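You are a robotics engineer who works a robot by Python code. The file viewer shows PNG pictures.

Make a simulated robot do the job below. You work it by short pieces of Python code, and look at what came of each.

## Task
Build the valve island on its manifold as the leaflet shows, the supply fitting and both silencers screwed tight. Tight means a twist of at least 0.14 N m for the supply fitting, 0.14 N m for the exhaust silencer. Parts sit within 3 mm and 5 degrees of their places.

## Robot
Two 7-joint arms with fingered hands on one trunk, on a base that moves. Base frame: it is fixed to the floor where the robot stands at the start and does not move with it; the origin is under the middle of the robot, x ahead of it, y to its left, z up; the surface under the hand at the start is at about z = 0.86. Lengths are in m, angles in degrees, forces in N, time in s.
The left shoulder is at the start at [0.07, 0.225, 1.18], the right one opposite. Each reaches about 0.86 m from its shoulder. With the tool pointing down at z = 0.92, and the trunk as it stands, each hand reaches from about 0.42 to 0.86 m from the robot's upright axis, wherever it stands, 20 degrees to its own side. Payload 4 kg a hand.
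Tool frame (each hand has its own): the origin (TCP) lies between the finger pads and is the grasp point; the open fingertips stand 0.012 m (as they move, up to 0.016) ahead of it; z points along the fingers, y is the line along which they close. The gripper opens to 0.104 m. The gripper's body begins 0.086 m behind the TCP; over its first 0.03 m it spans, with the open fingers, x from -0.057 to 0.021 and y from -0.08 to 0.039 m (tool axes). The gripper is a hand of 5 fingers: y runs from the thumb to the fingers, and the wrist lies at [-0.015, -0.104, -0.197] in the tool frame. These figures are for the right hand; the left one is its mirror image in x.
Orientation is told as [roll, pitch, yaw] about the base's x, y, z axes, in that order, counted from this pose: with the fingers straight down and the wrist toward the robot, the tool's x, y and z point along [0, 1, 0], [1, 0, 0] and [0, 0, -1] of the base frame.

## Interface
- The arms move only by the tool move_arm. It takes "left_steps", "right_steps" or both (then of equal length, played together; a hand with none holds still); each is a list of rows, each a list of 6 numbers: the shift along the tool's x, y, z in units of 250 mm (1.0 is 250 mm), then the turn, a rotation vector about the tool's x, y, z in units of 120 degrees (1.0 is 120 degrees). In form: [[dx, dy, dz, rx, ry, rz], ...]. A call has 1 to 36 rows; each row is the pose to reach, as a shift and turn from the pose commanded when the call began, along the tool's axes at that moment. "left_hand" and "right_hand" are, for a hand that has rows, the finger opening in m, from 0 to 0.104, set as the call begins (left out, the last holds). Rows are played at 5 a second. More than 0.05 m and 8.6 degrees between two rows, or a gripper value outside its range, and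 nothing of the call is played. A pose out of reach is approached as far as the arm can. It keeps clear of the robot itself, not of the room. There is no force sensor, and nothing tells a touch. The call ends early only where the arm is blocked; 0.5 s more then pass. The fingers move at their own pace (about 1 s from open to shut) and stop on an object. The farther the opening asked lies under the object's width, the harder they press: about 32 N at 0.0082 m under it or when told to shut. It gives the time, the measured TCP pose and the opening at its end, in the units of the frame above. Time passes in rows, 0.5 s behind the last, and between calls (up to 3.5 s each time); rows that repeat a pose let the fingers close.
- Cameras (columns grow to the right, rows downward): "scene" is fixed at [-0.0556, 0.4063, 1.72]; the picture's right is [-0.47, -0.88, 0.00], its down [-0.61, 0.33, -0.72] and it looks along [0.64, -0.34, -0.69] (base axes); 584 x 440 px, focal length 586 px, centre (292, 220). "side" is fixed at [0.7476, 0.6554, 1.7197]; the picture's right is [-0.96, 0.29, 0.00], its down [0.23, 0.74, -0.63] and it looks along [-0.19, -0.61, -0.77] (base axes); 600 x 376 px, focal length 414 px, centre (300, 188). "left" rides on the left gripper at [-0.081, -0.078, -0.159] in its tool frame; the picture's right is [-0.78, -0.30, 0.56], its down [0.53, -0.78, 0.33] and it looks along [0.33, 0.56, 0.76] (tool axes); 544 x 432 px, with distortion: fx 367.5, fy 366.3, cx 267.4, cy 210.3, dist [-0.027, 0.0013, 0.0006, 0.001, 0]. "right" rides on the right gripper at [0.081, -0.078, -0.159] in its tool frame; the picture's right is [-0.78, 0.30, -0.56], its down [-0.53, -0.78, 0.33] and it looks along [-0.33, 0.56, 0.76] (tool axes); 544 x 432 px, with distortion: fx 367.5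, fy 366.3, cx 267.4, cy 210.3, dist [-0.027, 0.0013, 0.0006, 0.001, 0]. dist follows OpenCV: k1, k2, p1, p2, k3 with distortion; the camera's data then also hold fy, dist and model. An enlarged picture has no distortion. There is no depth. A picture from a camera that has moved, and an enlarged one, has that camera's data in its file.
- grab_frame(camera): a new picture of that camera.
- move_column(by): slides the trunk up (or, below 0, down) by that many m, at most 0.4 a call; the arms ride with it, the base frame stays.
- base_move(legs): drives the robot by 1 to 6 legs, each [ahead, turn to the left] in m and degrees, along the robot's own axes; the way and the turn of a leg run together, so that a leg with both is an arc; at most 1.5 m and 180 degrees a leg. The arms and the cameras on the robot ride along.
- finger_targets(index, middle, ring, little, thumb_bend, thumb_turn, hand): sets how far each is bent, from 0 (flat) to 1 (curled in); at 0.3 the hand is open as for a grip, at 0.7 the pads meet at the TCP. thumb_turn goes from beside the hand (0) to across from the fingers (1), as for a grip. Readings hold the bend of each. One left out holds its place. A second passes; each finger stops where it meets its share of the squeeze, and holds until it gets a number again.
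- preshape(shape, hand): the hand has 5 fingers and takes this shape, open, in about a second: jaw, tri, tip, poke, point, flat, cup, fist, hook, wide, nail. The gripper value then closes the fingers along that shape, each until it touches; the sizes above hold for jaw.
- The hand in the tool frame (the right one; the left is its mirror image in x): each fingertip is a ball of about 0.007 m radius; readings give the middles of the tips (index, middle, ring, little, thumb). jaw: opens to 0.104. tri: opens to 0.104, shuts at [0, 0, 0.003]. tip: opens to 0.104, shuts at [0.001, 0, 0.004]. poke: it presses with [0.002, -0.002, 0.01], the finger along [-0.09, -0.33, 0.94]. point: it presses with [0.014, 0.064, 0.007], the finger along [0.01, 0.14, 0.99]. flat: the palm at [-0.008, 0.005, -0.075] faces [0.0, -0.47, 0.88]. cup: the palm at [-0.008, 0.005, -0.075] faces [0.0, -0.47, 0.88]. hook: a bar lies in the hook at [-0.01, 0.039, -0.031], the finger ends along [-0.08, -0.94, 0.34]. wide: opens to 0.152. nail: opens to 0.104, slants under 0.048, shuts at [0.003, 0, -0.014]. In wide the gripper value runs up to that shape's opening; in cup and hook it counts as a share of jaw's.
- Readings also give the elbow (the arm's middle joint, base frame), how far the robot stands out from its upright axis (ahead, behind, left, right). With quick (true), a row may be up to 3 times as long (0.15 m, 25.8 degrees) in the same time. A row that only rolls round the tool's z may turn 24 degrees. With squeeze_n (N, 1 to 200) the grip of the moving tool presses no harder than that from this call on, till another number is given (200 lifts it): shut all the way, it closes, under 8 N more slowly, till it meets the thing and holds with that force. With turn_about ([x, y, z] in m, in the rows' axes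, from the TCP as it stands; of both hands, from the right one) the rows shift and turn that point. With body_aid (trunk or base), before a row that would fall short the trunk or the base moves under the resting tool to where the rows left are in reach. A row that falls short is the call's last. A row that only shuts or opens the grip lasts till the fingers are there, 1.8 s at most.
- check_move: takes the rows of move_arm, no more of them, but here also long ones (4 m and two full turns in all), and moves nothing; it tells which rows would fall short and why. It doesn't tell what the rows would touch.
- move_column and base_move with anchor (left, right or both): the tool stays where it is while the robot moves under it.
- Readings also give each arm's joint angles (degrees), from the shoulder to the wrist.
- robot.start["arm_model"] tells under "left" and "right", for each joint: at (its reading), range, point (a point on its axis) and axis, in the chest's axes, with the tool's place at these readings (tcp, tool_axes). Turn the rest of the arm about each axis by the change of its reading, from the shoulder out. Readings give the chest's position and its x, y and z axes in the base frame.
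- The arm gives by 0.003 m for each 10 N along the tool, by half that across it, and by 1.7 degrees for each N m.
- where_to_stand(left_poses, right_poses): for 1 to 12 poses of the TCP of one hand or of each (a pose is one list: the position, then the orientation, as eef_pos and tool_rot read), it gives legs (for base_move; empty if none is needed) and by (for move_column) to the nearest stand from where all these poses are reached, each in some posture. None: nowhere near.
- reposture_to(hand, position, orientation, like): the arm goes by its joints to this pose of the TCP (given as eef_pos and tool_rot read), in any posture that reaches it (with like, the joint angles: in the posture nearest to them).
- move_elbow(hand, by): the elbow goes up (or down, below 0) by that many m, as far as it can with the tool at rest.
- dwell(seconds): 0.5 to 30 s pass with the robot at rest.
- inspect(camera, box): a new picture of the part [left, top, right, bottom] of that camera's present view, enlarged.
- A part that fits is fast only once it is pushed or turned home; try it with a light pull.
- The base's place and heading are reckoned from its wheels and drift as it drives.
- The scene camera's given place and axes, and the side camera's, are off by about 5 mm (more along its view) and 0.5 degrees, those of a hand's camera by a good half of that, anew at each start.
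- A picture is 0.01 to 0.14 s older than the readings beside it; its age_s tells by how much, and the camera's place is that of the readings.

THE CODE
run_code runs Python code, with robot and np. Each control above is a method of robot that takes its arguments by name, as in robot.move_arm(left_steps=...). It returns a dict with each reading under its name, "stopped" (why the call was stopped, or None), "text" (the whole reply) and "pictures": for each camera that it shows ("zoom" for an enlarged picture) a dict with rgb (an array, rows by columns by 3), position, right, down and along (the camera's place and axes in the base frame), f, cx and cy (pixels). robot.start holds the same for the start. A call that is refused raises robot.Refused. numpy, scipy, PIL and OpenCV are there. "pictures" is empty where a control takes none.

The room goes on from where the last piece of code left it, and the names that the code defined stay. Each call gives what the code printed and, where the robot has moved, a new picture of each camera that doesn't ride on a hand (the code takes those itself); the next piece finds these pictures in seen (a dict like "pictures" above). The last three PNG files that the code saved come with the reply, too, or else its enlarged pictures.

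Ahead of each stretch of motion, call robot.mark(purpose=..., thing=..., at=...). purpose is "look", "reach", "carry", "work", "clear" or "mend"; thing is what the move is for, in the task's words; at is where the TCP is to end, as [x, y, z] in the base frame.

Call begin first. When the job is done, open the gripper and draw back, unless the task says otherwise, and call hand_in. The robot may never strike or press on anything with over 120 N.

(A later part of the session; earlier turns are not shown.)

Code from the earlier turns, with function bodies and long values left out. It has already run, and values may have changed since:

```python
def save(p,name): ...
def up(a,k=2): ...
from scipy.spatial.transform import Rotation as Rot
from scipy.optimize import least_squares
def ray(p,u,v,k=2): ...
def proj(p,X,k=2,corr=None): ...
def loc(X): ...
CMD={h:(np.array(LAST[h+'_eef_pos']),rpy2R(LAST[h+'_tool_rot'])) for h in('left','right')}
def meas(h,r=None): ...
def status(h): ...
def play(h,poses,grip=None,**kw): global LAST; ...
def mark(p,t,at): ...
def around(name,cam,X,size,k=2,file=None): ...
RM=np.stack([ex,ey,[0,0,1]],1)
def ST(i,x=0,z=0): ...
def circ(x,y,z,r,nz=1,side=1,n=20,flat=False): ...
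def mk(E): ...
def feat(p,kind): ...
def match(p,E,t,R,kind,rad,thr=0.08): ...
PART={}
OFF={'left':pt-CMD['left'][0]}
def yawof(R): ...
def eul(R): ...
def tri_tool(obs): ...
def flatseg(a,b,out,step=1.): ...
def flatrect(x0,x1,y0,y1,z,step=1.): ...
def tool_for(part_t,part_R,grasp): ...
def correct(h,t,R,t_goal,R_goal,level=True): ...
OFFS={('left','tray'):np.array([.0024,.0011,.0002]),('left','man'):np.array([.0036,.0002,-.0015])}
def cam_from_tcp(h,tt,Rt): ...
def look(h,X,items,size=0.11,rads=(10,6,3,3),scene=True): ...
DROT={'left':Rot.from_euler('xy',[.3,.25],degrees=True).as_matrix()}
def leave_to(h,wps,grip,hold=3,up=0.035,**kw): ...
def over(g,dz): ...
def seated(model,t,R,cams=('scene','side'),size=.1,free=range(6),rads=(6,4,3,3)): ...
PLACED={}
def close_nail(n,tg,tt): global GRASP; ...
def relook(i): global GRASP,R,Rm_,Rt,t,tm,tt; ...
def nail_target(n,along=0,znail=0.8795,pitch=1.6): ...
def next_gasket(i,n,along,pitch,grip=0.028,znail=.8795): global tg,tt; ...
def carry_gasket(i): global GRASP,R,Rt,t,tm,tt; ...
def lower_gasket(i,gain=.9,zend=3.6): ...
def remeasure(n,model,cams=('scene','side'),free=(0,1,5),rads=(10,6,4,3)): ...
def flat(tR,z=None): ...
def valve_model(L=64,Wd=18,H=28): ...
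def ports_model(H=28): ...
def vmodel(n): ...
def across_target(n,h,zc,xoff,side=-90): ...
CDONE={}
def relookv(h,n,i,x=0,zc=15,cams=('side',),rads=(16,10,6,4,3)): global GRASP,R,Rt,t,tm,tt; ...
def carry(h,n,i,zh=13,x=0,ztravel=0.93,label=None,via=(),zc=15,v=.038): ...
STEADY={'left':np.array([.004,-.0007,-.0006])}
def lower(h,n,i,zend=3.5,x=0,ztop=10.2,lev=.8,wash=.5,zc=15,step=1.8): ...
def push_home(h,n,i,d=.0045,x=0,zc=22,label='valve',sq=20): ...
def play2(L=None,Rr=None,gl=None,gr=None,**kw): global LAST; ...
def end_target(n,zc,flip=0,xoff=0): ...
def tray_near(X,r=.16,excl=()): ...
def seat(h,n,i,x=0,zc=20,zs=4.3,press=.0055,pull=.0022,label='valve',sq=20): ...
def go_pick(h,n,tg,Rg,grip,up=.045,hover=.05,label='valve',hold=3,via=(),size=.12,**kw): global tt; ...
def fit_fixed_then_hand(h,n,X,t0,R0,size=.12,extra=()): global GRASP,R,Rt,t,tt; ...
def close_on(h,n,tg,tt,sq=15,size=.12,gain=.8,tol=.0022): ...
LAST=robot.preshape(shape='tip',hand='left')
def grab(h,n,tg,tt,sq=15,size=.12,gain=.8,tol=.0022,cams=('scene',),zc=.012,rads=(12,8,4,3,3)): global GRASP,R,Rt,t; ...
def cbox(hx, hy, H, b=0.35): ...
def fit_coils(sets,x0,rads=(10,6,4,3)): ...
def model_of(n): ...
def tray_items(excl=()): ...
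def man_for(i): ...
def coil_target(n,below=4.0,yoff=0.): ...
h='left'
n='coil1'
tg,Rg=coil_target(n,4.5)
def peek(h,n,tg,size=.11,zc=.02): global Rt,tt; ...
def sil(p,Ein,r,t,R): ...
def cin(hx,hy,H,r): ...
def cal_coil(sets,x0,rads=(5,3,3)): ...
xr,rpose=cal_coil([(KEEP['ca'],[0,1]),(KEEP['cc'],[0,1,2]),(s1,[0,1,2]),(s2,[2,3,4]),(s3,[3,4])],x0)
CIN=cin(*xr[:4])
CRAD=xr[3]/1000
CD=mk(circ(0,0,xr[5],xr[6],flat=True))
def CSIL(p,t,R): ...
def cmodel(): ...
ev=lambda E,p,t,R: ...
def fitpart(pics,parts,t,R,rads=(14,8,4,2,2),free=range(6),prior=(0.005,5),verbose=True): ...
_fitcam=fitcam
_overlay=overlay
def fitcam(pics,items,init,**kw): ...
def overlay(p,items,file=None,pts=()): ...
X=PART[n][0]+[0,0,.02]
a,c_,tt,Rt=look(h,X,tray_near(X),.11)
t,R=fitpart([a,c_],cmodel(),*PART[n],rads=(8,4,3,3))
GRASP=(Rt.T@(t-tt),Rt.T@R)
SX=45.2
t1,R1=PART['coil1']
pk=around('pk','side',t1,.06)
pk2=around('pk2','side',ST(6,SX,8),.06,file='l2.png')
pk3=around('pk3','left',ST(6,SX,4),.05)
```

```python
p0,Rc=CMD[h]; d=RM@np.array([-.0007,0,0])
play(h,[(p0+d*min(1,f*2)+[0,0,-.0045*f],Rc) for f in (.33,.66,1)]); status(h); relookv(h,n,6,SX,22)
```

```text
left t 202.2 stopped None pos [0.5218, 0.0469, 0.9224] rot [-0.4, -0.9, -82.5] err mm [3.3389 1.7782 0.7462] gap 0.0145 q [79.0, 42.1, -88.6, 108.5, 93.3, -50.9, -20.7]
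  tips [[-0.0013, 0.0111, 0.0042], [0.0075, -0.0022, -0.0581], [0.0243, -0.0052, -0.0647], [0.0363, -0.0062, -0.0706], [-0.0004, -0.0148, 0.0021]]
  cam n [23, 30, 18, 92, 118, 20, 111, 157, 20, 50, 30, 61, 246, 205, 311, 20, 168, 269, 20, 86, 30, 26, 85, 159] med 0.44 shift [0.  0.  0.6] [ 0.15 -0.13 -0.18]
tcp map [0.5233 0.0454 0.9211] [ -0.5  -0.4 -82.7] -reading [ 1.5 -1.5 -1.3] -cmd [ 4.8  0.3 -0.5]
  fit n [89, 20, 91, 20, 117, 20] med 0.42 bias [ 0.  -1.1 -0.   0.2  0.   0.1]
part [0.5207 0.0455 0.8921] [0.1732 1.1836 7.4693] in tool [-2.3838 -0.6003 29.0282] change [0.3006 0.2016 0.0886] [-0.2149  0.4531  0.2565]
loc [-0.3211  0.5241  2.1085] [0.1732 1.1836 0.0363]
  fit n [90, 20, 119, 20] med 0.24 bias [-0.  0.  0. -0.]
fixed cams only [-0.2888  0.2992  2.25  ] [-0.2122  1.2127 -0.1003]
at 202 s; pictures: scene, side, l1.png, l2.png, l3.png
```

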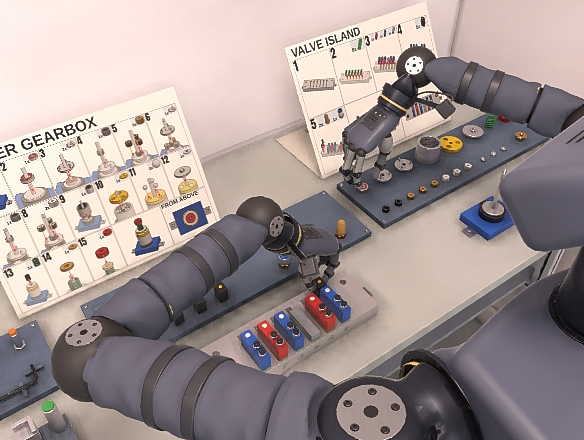

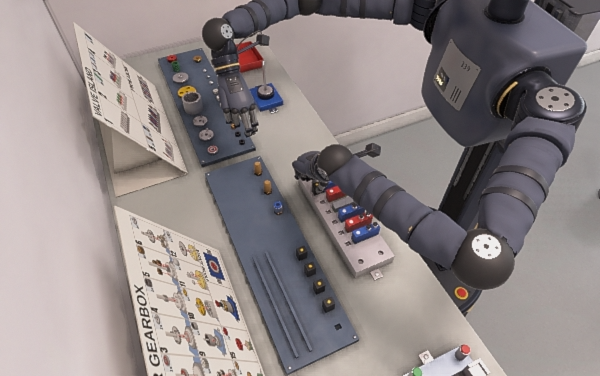

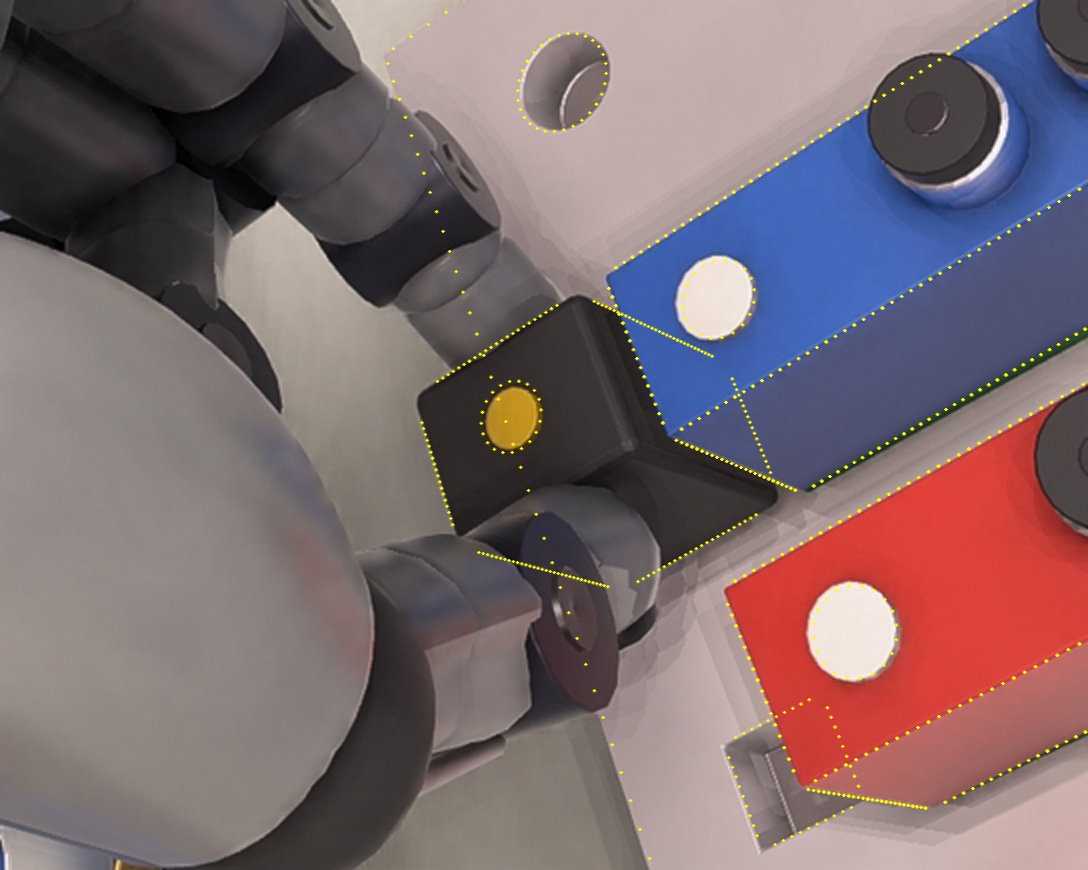

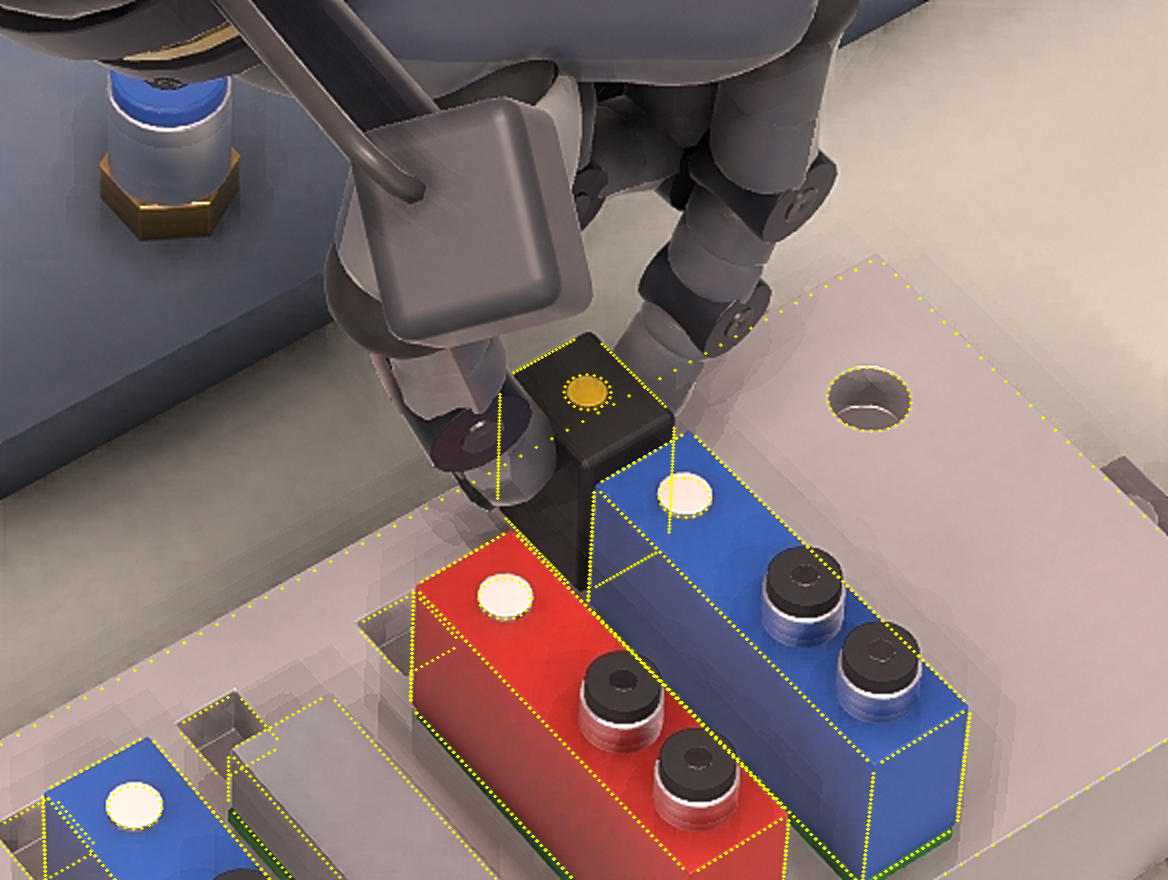

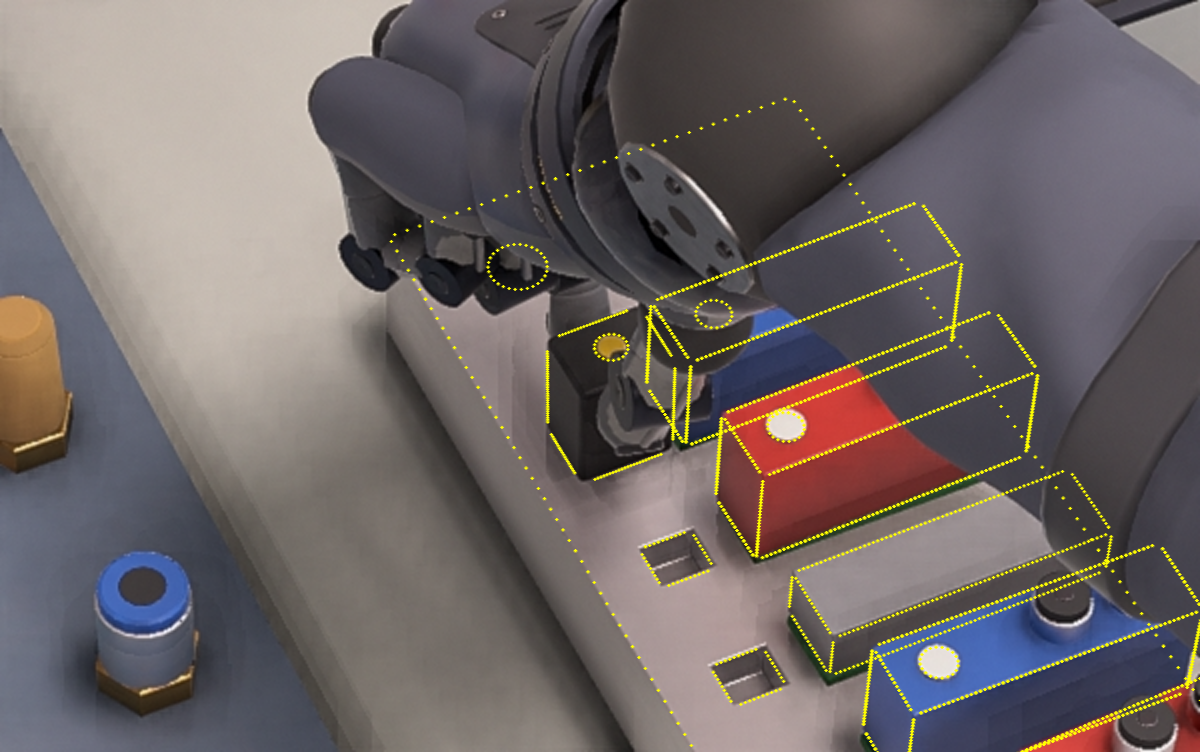

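```python
def seat(h,n,i,x=0,zc=20,zs=4.3,press=.0055,pull=.0022,label='valve',sq=20,ez=None,peek=False):
    p0,Rc=CMD[h]; ez=(OFF[h][2]-STEADY[h][2]) if ez is None else ez; pn=p0+[0,0,ez-(loc(t)[2]-zs)/1000]   # neutral with the part seated
    mark('work',label,tt+[0,0,-(loc(t)[2]-zs)/1000]); z0=p0[2]-pn[2]
    k=max(2,int(np.ceil((z0+press)/.0028))); zs_=list(np.linspace(z0,-press,k+1)[1:])
    play(h,[(pn+[0,0,z],Rc) for z in zs_],0.0,squeeze_n=sq); print('pressed, err',(meas(h)[0]-CMD[h][0])*1000)
    if peek: relookv(h,n,i,x,zc)
    play(h,[(pn+[0,0,z],Rc) for z in (-press/3,pull)]); status(h); relookv(h,n,i,x,zc)
seat(h,n,6,x=SX,zc=22,zs=0,press=.005,pull=.002,label='coil',peek=True)
```

```text
pressed, err [3.1389 0.6782 5.4883]
  cam n [22, 30, 15, 90, 117, 20, 112, 156, 20, 52, 30, 57, 246, 204, 312, 20, 167, 267, 20, 78, 30, 28, 85, 159] med 0.44 shift [-0.1  0.4 -0.1] [ 0.21 -0.09 -0.16]
tcp map [0.5229 0.0447 0.9183] [ -0.4  -0.7 -82.7] -reading [ 1.3 -1.1 -1.8] -cmd [ 4.5 -0.4  3.7]
  fit n [85, 20, 83, 20, 122, 18] med 0.42 bias [ 0.  -1.1  0.   0.1  0.   0.2]
part [0.5208 0.0449 0.8903] [-0.1003 -0.2249  5.5033] in tool [-1.8689 -0.7746 27.9272] change [ 0.5149 -0.1743 -1.101 ] [-0.0441  1.3137  1.9994]
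loc [-0.198  -0.0284  0.3414] [-0.1003 -0.2249 -1.9296]
  fit n [85, 20, 122, 20] med 0.17 bias [-0.  -0.1  0.  -0.1]
fixed cams only [-0.1667 -0.022   0.5092] [ 0.1203 -0.1554 -2.1474]
left t 203.8 stopped None pos [0.5211, 0.0456, 0.9204] rot [-0.3, -0.7, -82.5] err mm [ 2.6389  0.4782 -1.2117] gap 0.0125 q [79.1, 42.0, -89.5, 108.6, 93.0, -50.2, -20.6]
  tips [[-0.0013, 0.0111, 0.0042], [0.0085, -0.002, -0.0591], [0.0252, -0.0045, -0.0659], [0.0375, -0.0052, -0.0708], [-0.0004, -0.0148, 0.0021]]
  cam n [23, 30, 16, 91, 118, 20, 112, 158, 20, 52, 30, 58, 251, 205, 312, 20, 168, 269, 20, 83, 30, 33, 85, 159] med 0.44 shift [0.2 0.7 0.7] [ 0.03 -0.01 -0.2 ]
tcp map [0.5227 0.045  0.9193] [ -0.5  -0.3 -82.7] -reading [ 1.6 -0.6 -1.1] -cmd [ 4.3 -0.2 -2.3]
  fit n [85, 20, 82, 20, 123, 13] med 0.39 bias [-0.  -0.9 -0.   0.1  0.   0.4]
part [0.5209 0.0449 0.8904] [-0.374  -0.3086  5.5039] in tool [-1.6203 -0.3207 28.9981] change [0.2486 0.454  1.0709] [-0.6088  0.1778 -0.0334]
loc [-0.1932 -0.0892  0.3592] [-0.374  -0.3086 -1.929 ]
  fit n [81, 20, 122, 14] med 0.18 bias [ 0.  -0.   0.   0.2]
fixed cams only [-0.1583 -0.0503  0.4921] [-0.1119 -0.2217 -2.0374]
at 204 s; pictures: scene, side, l1.png, l2.png, l3.png
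```

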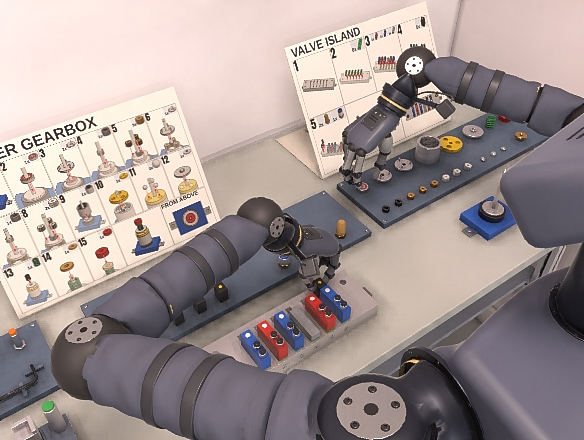

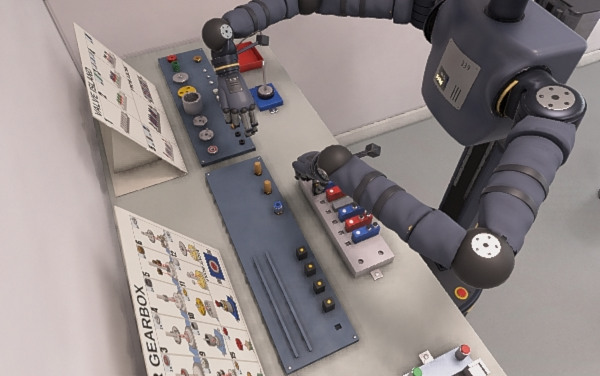

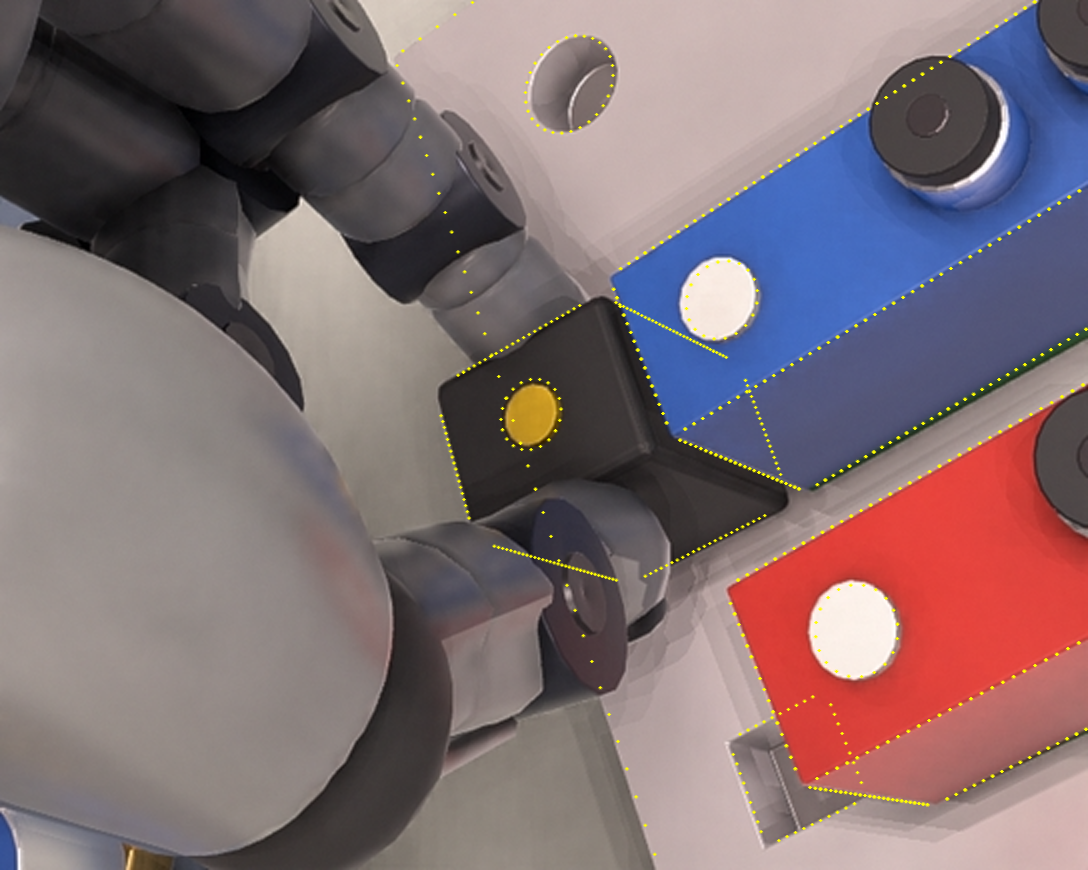

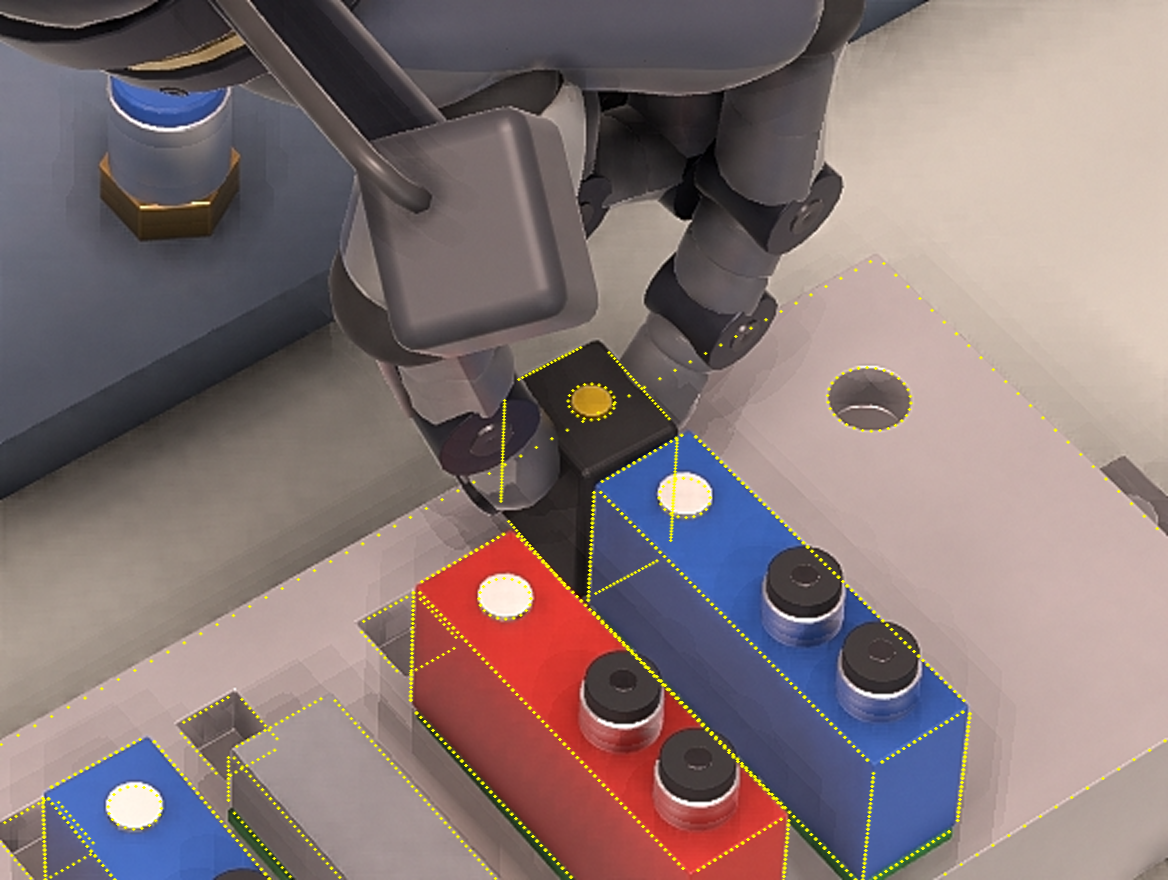

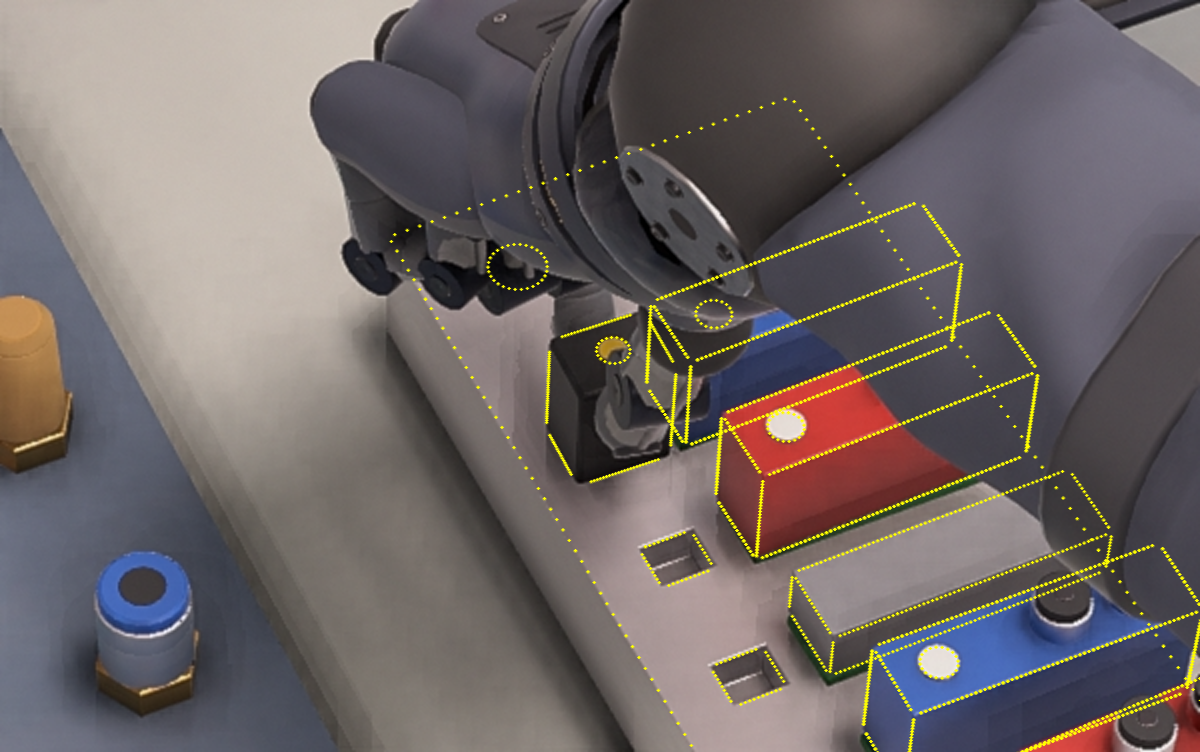

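```python
CDONE[6]=n; PLACED['C6']=flat((t,R))
OFFS['left','tray']=np.array([.0027,.0002,-.0007]); OFFS['left','man']=np.array([.0046,-.0003,-.0012])
def go_coil(h,n,below=3.0,up=.032,hold=2,grip=.026,via=()):
    global tg,Rg
    t0,R0=PART[n]; pc=around('v0','scene',t0+[0,0,.015],.1); ps_=around('v1','side',t0+[0,0,.015],.1)
    t1,R1=fitpart([pc,ps_],cmodel(),t0,R0,rads=(6,3,3),free=(0,1,5)); print(n,'moved',(t1-t0)*1000,yawof(R1))
    tg,Rg=coil_target(n,below,yoff=.0005); tg=tg-RM@np.array([.0005,0,0])
    g=(tg-OFFS[h,'tray'],DROT[h].T@Rg); mark('reach','coil',tg)
    leave_to(h,list(via)+[over(g,.04),over(g,0)],grip,up=up,hold=hold,vend=.002,acc=.013); status(h); peek(h,n,tg)
n='coil2'; go_coil(h,n)
```

```text
fit n [6, 0, 130, 20] med 0.15 bias [0. 0. 0. 0.]
coil2 moved [ 0.0468 -0.0087  0.    ] 7.758398204112227
left t 208.0 stopped None pos [0.5876, 0.3338, 0.9055] rot [0.1, -0.5, -81.9] err mm [-0.2055 -0.5445  1.3146] gap 0.0257 q [73.1, 63.5, -81.4, 80.4, 119.9, -68.8, -74.8]
  tips [[-0.0003, 0.0201, 0.0044], [0.008, -0.0044, -0.048], [0.0254, -0.0072, -0.0556], [0.0368, -0.008, -0.0617], [-0.0005, -0.0205, 0.0031]]
  cam n [121, 20, 52, 122, 20, 79, 71, 66, 24] med 0.16 shift [ 1.2  2.1 -0.3] [ 0.08 -0.16  0.  ]
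tcp map [0.5904 0.3341 0.9038] [  0.1  -0.1 -81.9] -reading [ 2.8  0.3 -1.7] -cmd [ 2.6 -0.2 -0.3]
to go [ 0.1472  0.4437 -0.351 ]
at 208 s; pictures: scene, side, l1.png, l2.png
```

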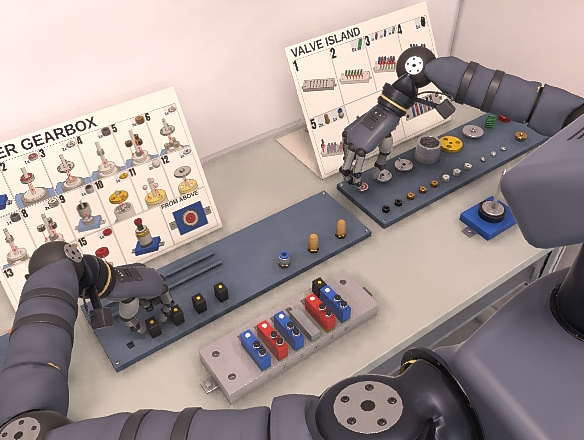

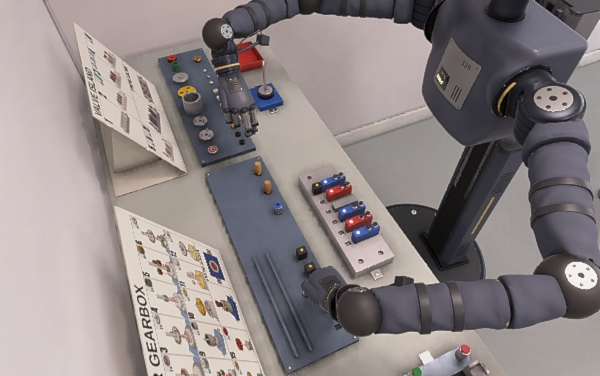

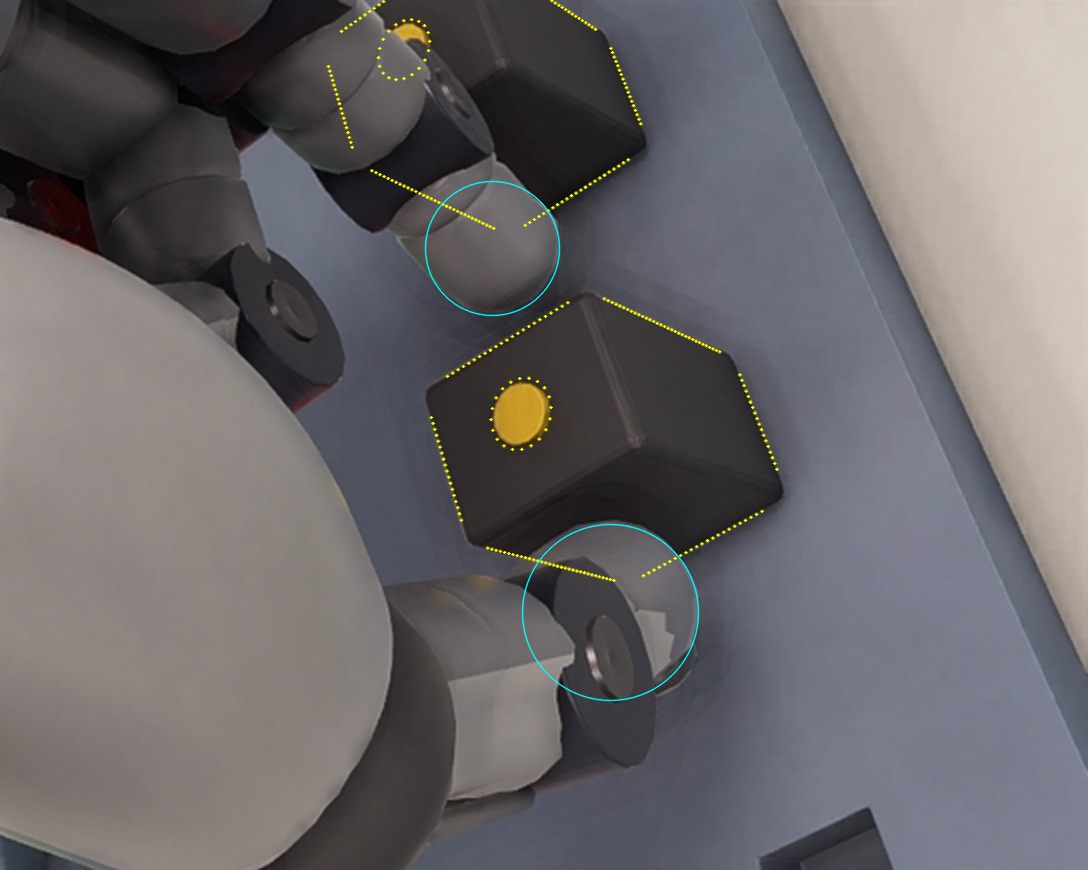

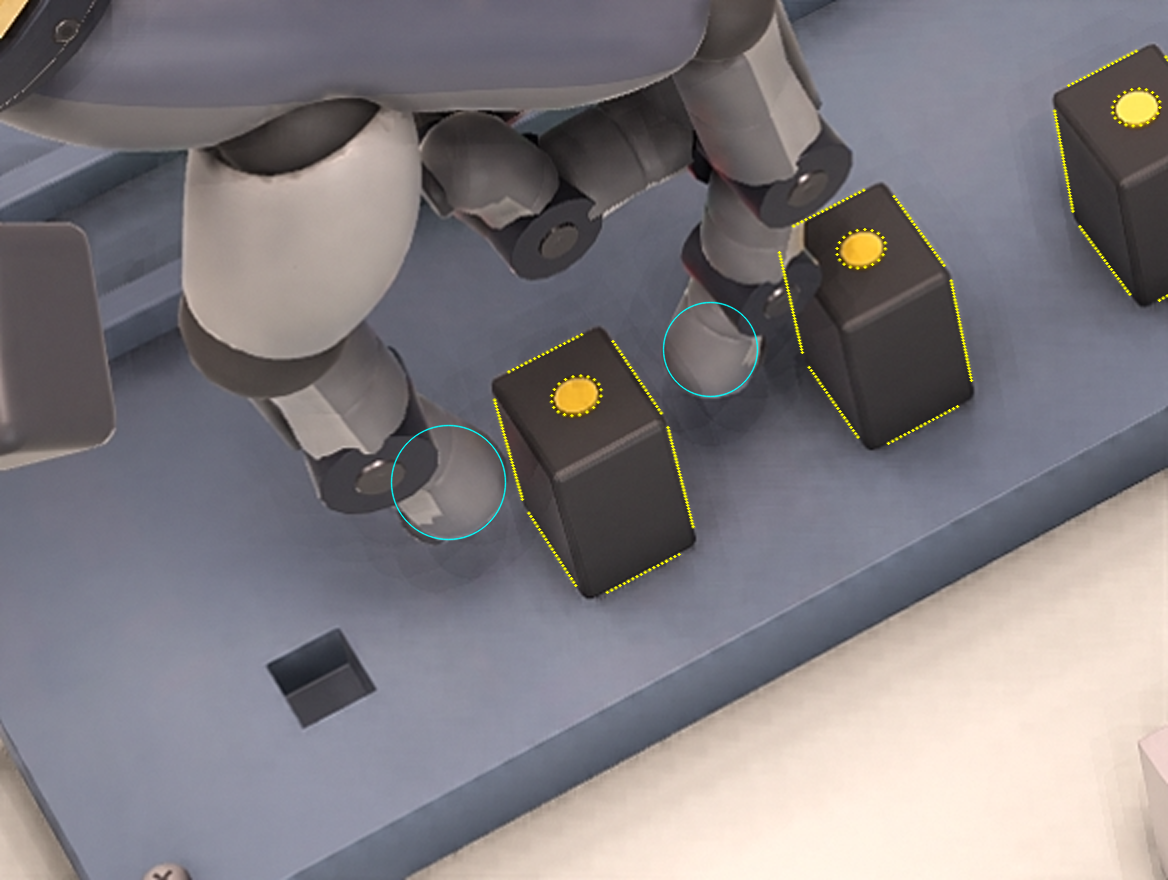

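```python
tg=tg+[0,0,-.0009]
grab(h,n,tg,tt,sq=10,zc=.02,size=.11,tol=.001,gain=1,rads=(8,4,3,3))
assert .011<LAST['left_finger_gap']<.018 and np.abs(eul(R)[:2]).max()<3 and GRASP[0][2]<.0318
carry('left',n,5,x=SX+.6,zh=12.5,ztravel=.932,label='coil',zc=22)
```

```text
left t 209.6 stopped None pos [0.5882, 0.3359, 0.9042] rot [0.2, -0.5, -81.9] err mm [0.2473 1.1118 1.2656] gap 0.0113 q [72.9, 63.6, -81.4, 80.5, 119.9, -68.6, -74.9]
  tips [[-0.0012, 0.0131, 0.005], [0.0086, -0.0029, -0.0543], [0.0249, -0.0075, -0.0626], [0.0358, -0.0085, -0.067], [-0.0001, -0.0155, 0.0025]]
  cam n [58, 12, 80, 70, 63, 20] med 0.13 shift [-0.3 -0.2 -0.2] [ 0.04 -0.03 -0.07]
tcp map [0.5898 0.3345 0.9026] [  0.   -0.1 -82. ] -reading [ 1.6 -1.4 -1.6] -cmd [ 1.8 -0.3 -0.4]
  fit n [114, 20, 106, 20] med 0.33 bias [ 0.  -0.4  0.   0. ]
[0.5906 0.3345 0.8723] [0.0919 0.4358 7.2706] moved [-0.1814  0.4383 -0.0764] in tool [ 0.7841  0.0447 30.3145]
left t 212.9 stopped None pos [0.5134, 0.0784, 0.9339] rot [0.7, -0.6, -81.5] err mm [ 1.6788  0.2998 -0.1066] gap 0.0114 q [80.4, 48.2, -88.4, 113.0, 94.2, -51.5, -21.3]
  tips [[-0.0012, 0.0131, 0.005], [0.0077, -0.0019, -0.0586], [0.0248, -0.0041, -0.0664], [0.0368, -0.0047, -0.0703], [-0.0001, -0.0155, 0.0025]]
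  cam n [32, 17, 79, 114, 162, 20, 82, 107, 13, 48, 56, 59, 217, 192, 301, 20, 121, 150, 20, 179, 311, 20, 9, 90, 45, 30, 67, 121, 156, 248, 20, 24] med 0.46 shift [-0.   0.4  0.9] [ 0.19 -0.23 -0.13]
tcp map [0.5149 0.0777 0.9333] [  0.8  -0.1 -81.6] -reading [ 1.5 -0.7 -0.6] -cmd [ 3.2 -0.4 -0.7]
  fit n [84, 20, 90, 20, 111, 20] med 0.43 bias [ 0.  -0.9  0.   0.1  0.   0.4]
part [0.5162 0.0781 0.9032] [ 1.093  -0.1827  7.3552] in tool [ 0.9171 -0.3008 30.1283] change [ 0.133  -0.3455 -0.1862] [ 0.9637 -0.0837  0.2659]
loc [-1.1661  0.464  13.1839] [ 1.093  -0.1827 -0.0778]
  fit n [89, 20, 109, 20] med 0.39 bias [ 0.  -0.1  0.   0.4]
fixed cams only [-1.2123  0.398  13.2126] [ 1.0371  0.1476 -0.2556]
at 213 s; pictures: scene, side, l1.png, l2.png, l3.png
```

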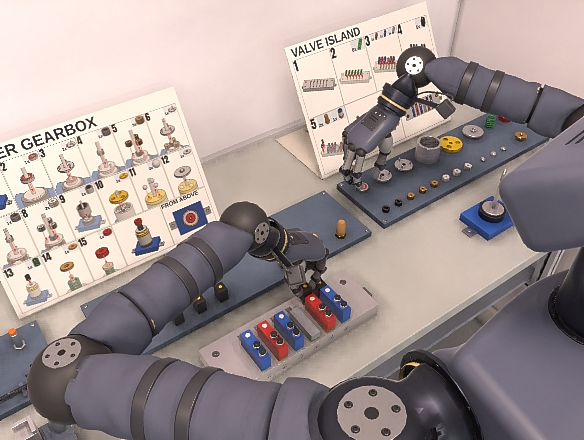

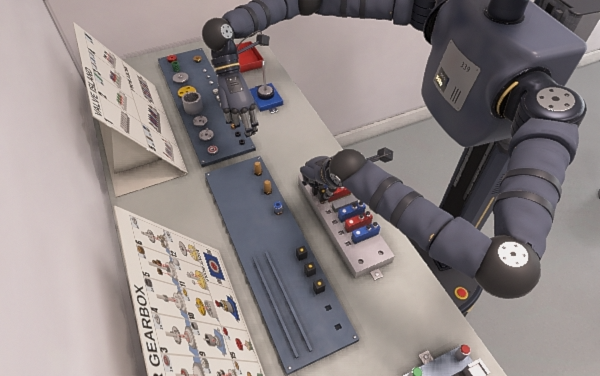

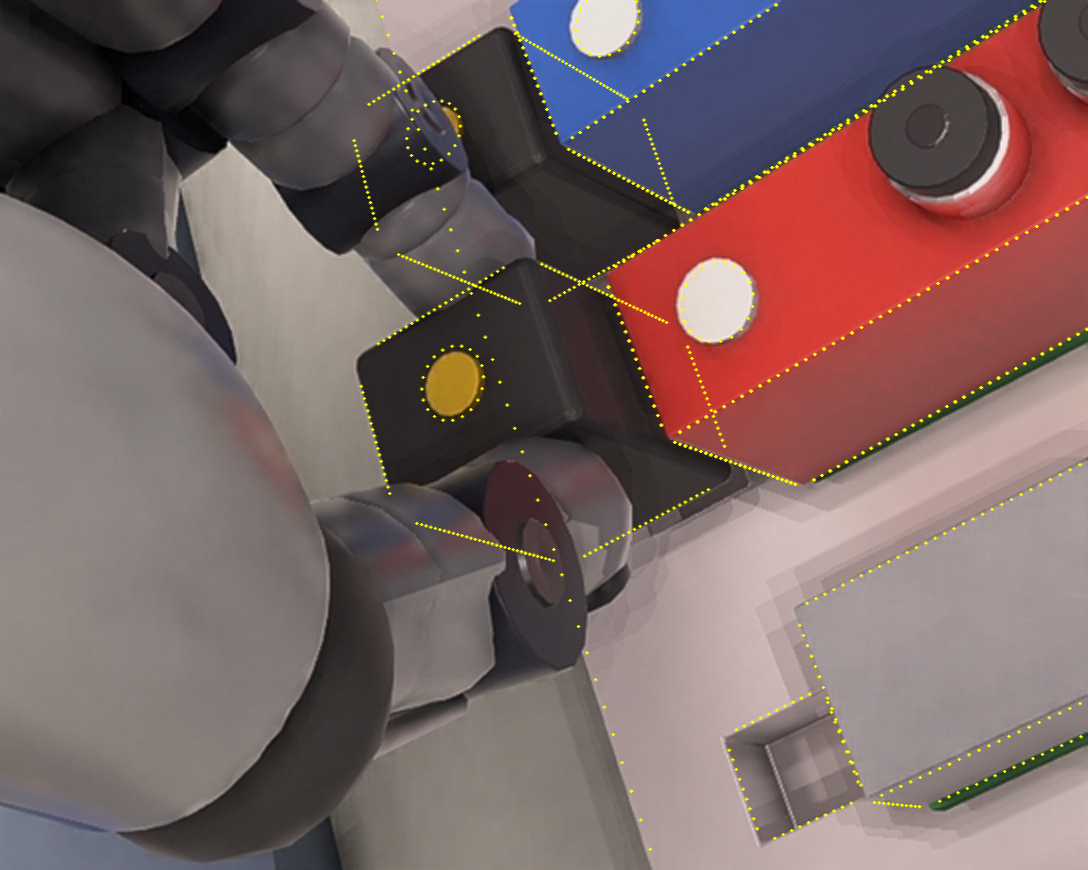

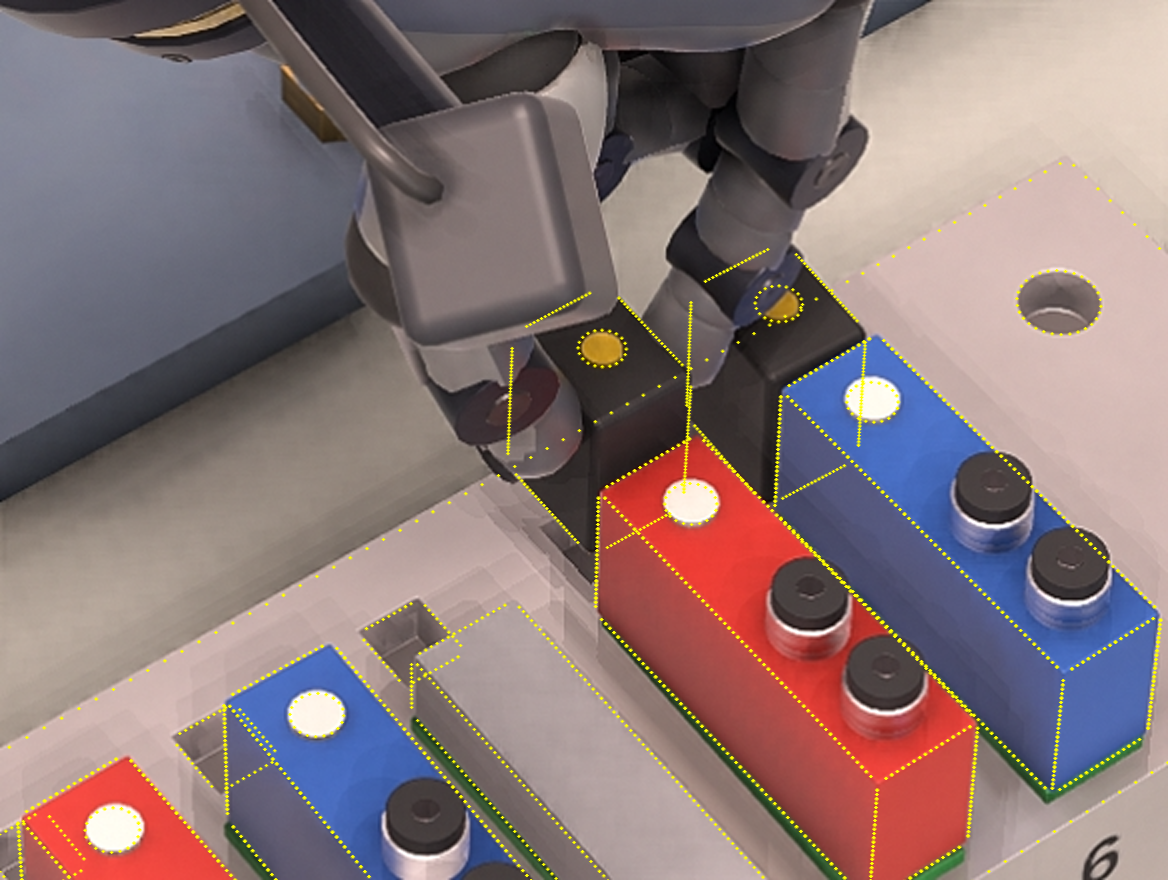

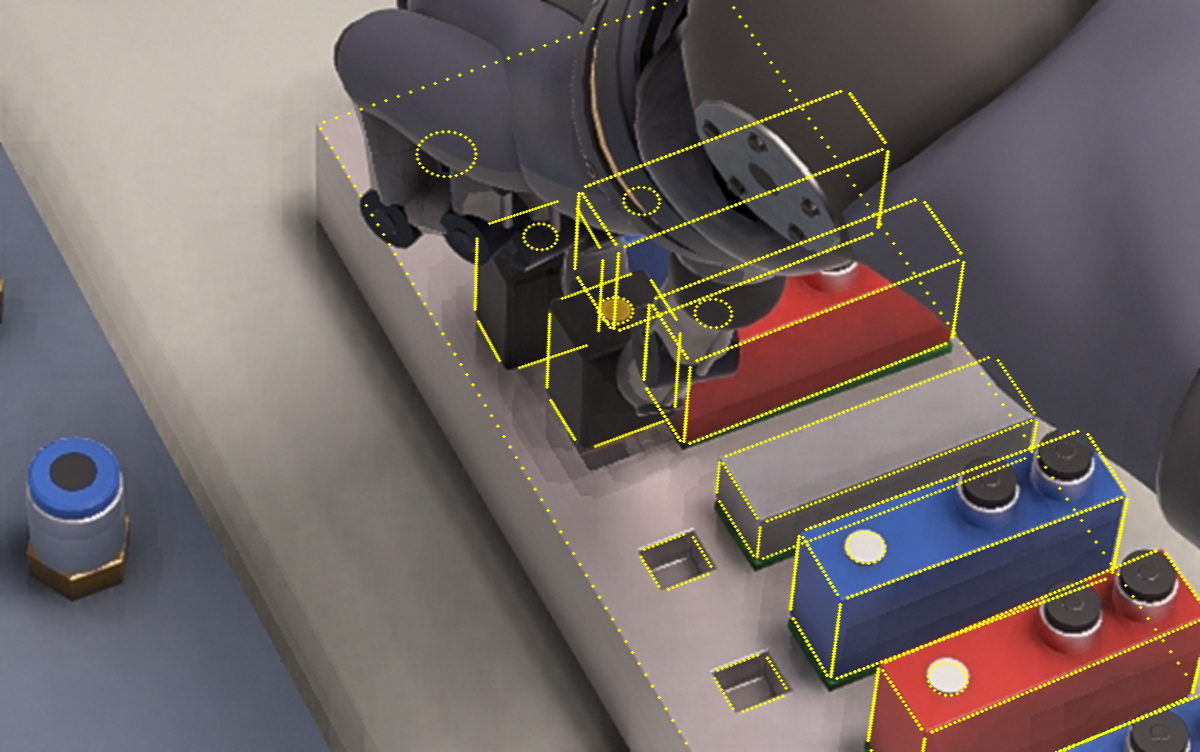

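```python
SX=45.05; STEADY['left']=np.array([.0042,-.0003,-.0008])
lower('left',n,5,zend=3.3,x=SX,wash=.4,zc=22,ztop=9.5,lev=1.)
```

```text
left t 214.3 stopped None pos [0.5143, 0.0786, 0.9258] rot [0.4, -1.6, -81.5] err mm [2.4981 0.3823 1.6737] gap 0.0117 q [78.8, 48.5, -88.4, 112.5, 94.2, -49.9, -22.9]
  tips [[-0.001, 0.0123, 0.004], [0.0077, -0.0019, -0.0586], [0.0248, -0.0041, -0.0664], [0.0368, -0.0047, -0.0703], [-0.0014, -0.0159, 0.0024]]
  cam n [30, 11, 87, 115, 160, 20, 43, 103, 16, 46, 53, 55, 211, 179, 278, 20, 52, 123, 20, 115, 310, 20, 80, 48, 30, 8, 75, 135, 113, 258, 20, 22] med 0.42 shift [ 0.1  0.2 -0.8] [ 0.12 -0.23 -0.09]
tcp map [0.5159 0.0778 0.9237] [  0.4  -1.2 -81.6] -reading [ 1.6 -0.8 -2.1] -cmd [ 4.1 -0.4 -0.4]
  fit n [84, 20, 69, 20, 109, 20] med 0.33 bias [-0.  -0.9 -0.   0.   0.   0.3]
part [0.5167 0.0775 0.8936] [-1.5009  0.8842  8.1185] in tool [ 0.4449 -0.2187 30.14  ] change [-0.4722  0.0821  0.0117] [-1.4989 -0.7794 -0.7679]
loc [ 0.0101 -0.1815  3.6074] [-1.5009  0.8842  0.6855]
  fit n [71, 20, 108, 20] med 0.24 bias [ 0.  -0.   0.   0.4]
fixed cams only [ 0.1117 -0.1102  3.7643] [-1.2869  0.6998  0.7687]
at 214 s; pictures: scene, side, l1.png, l2.png, l3.png
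```

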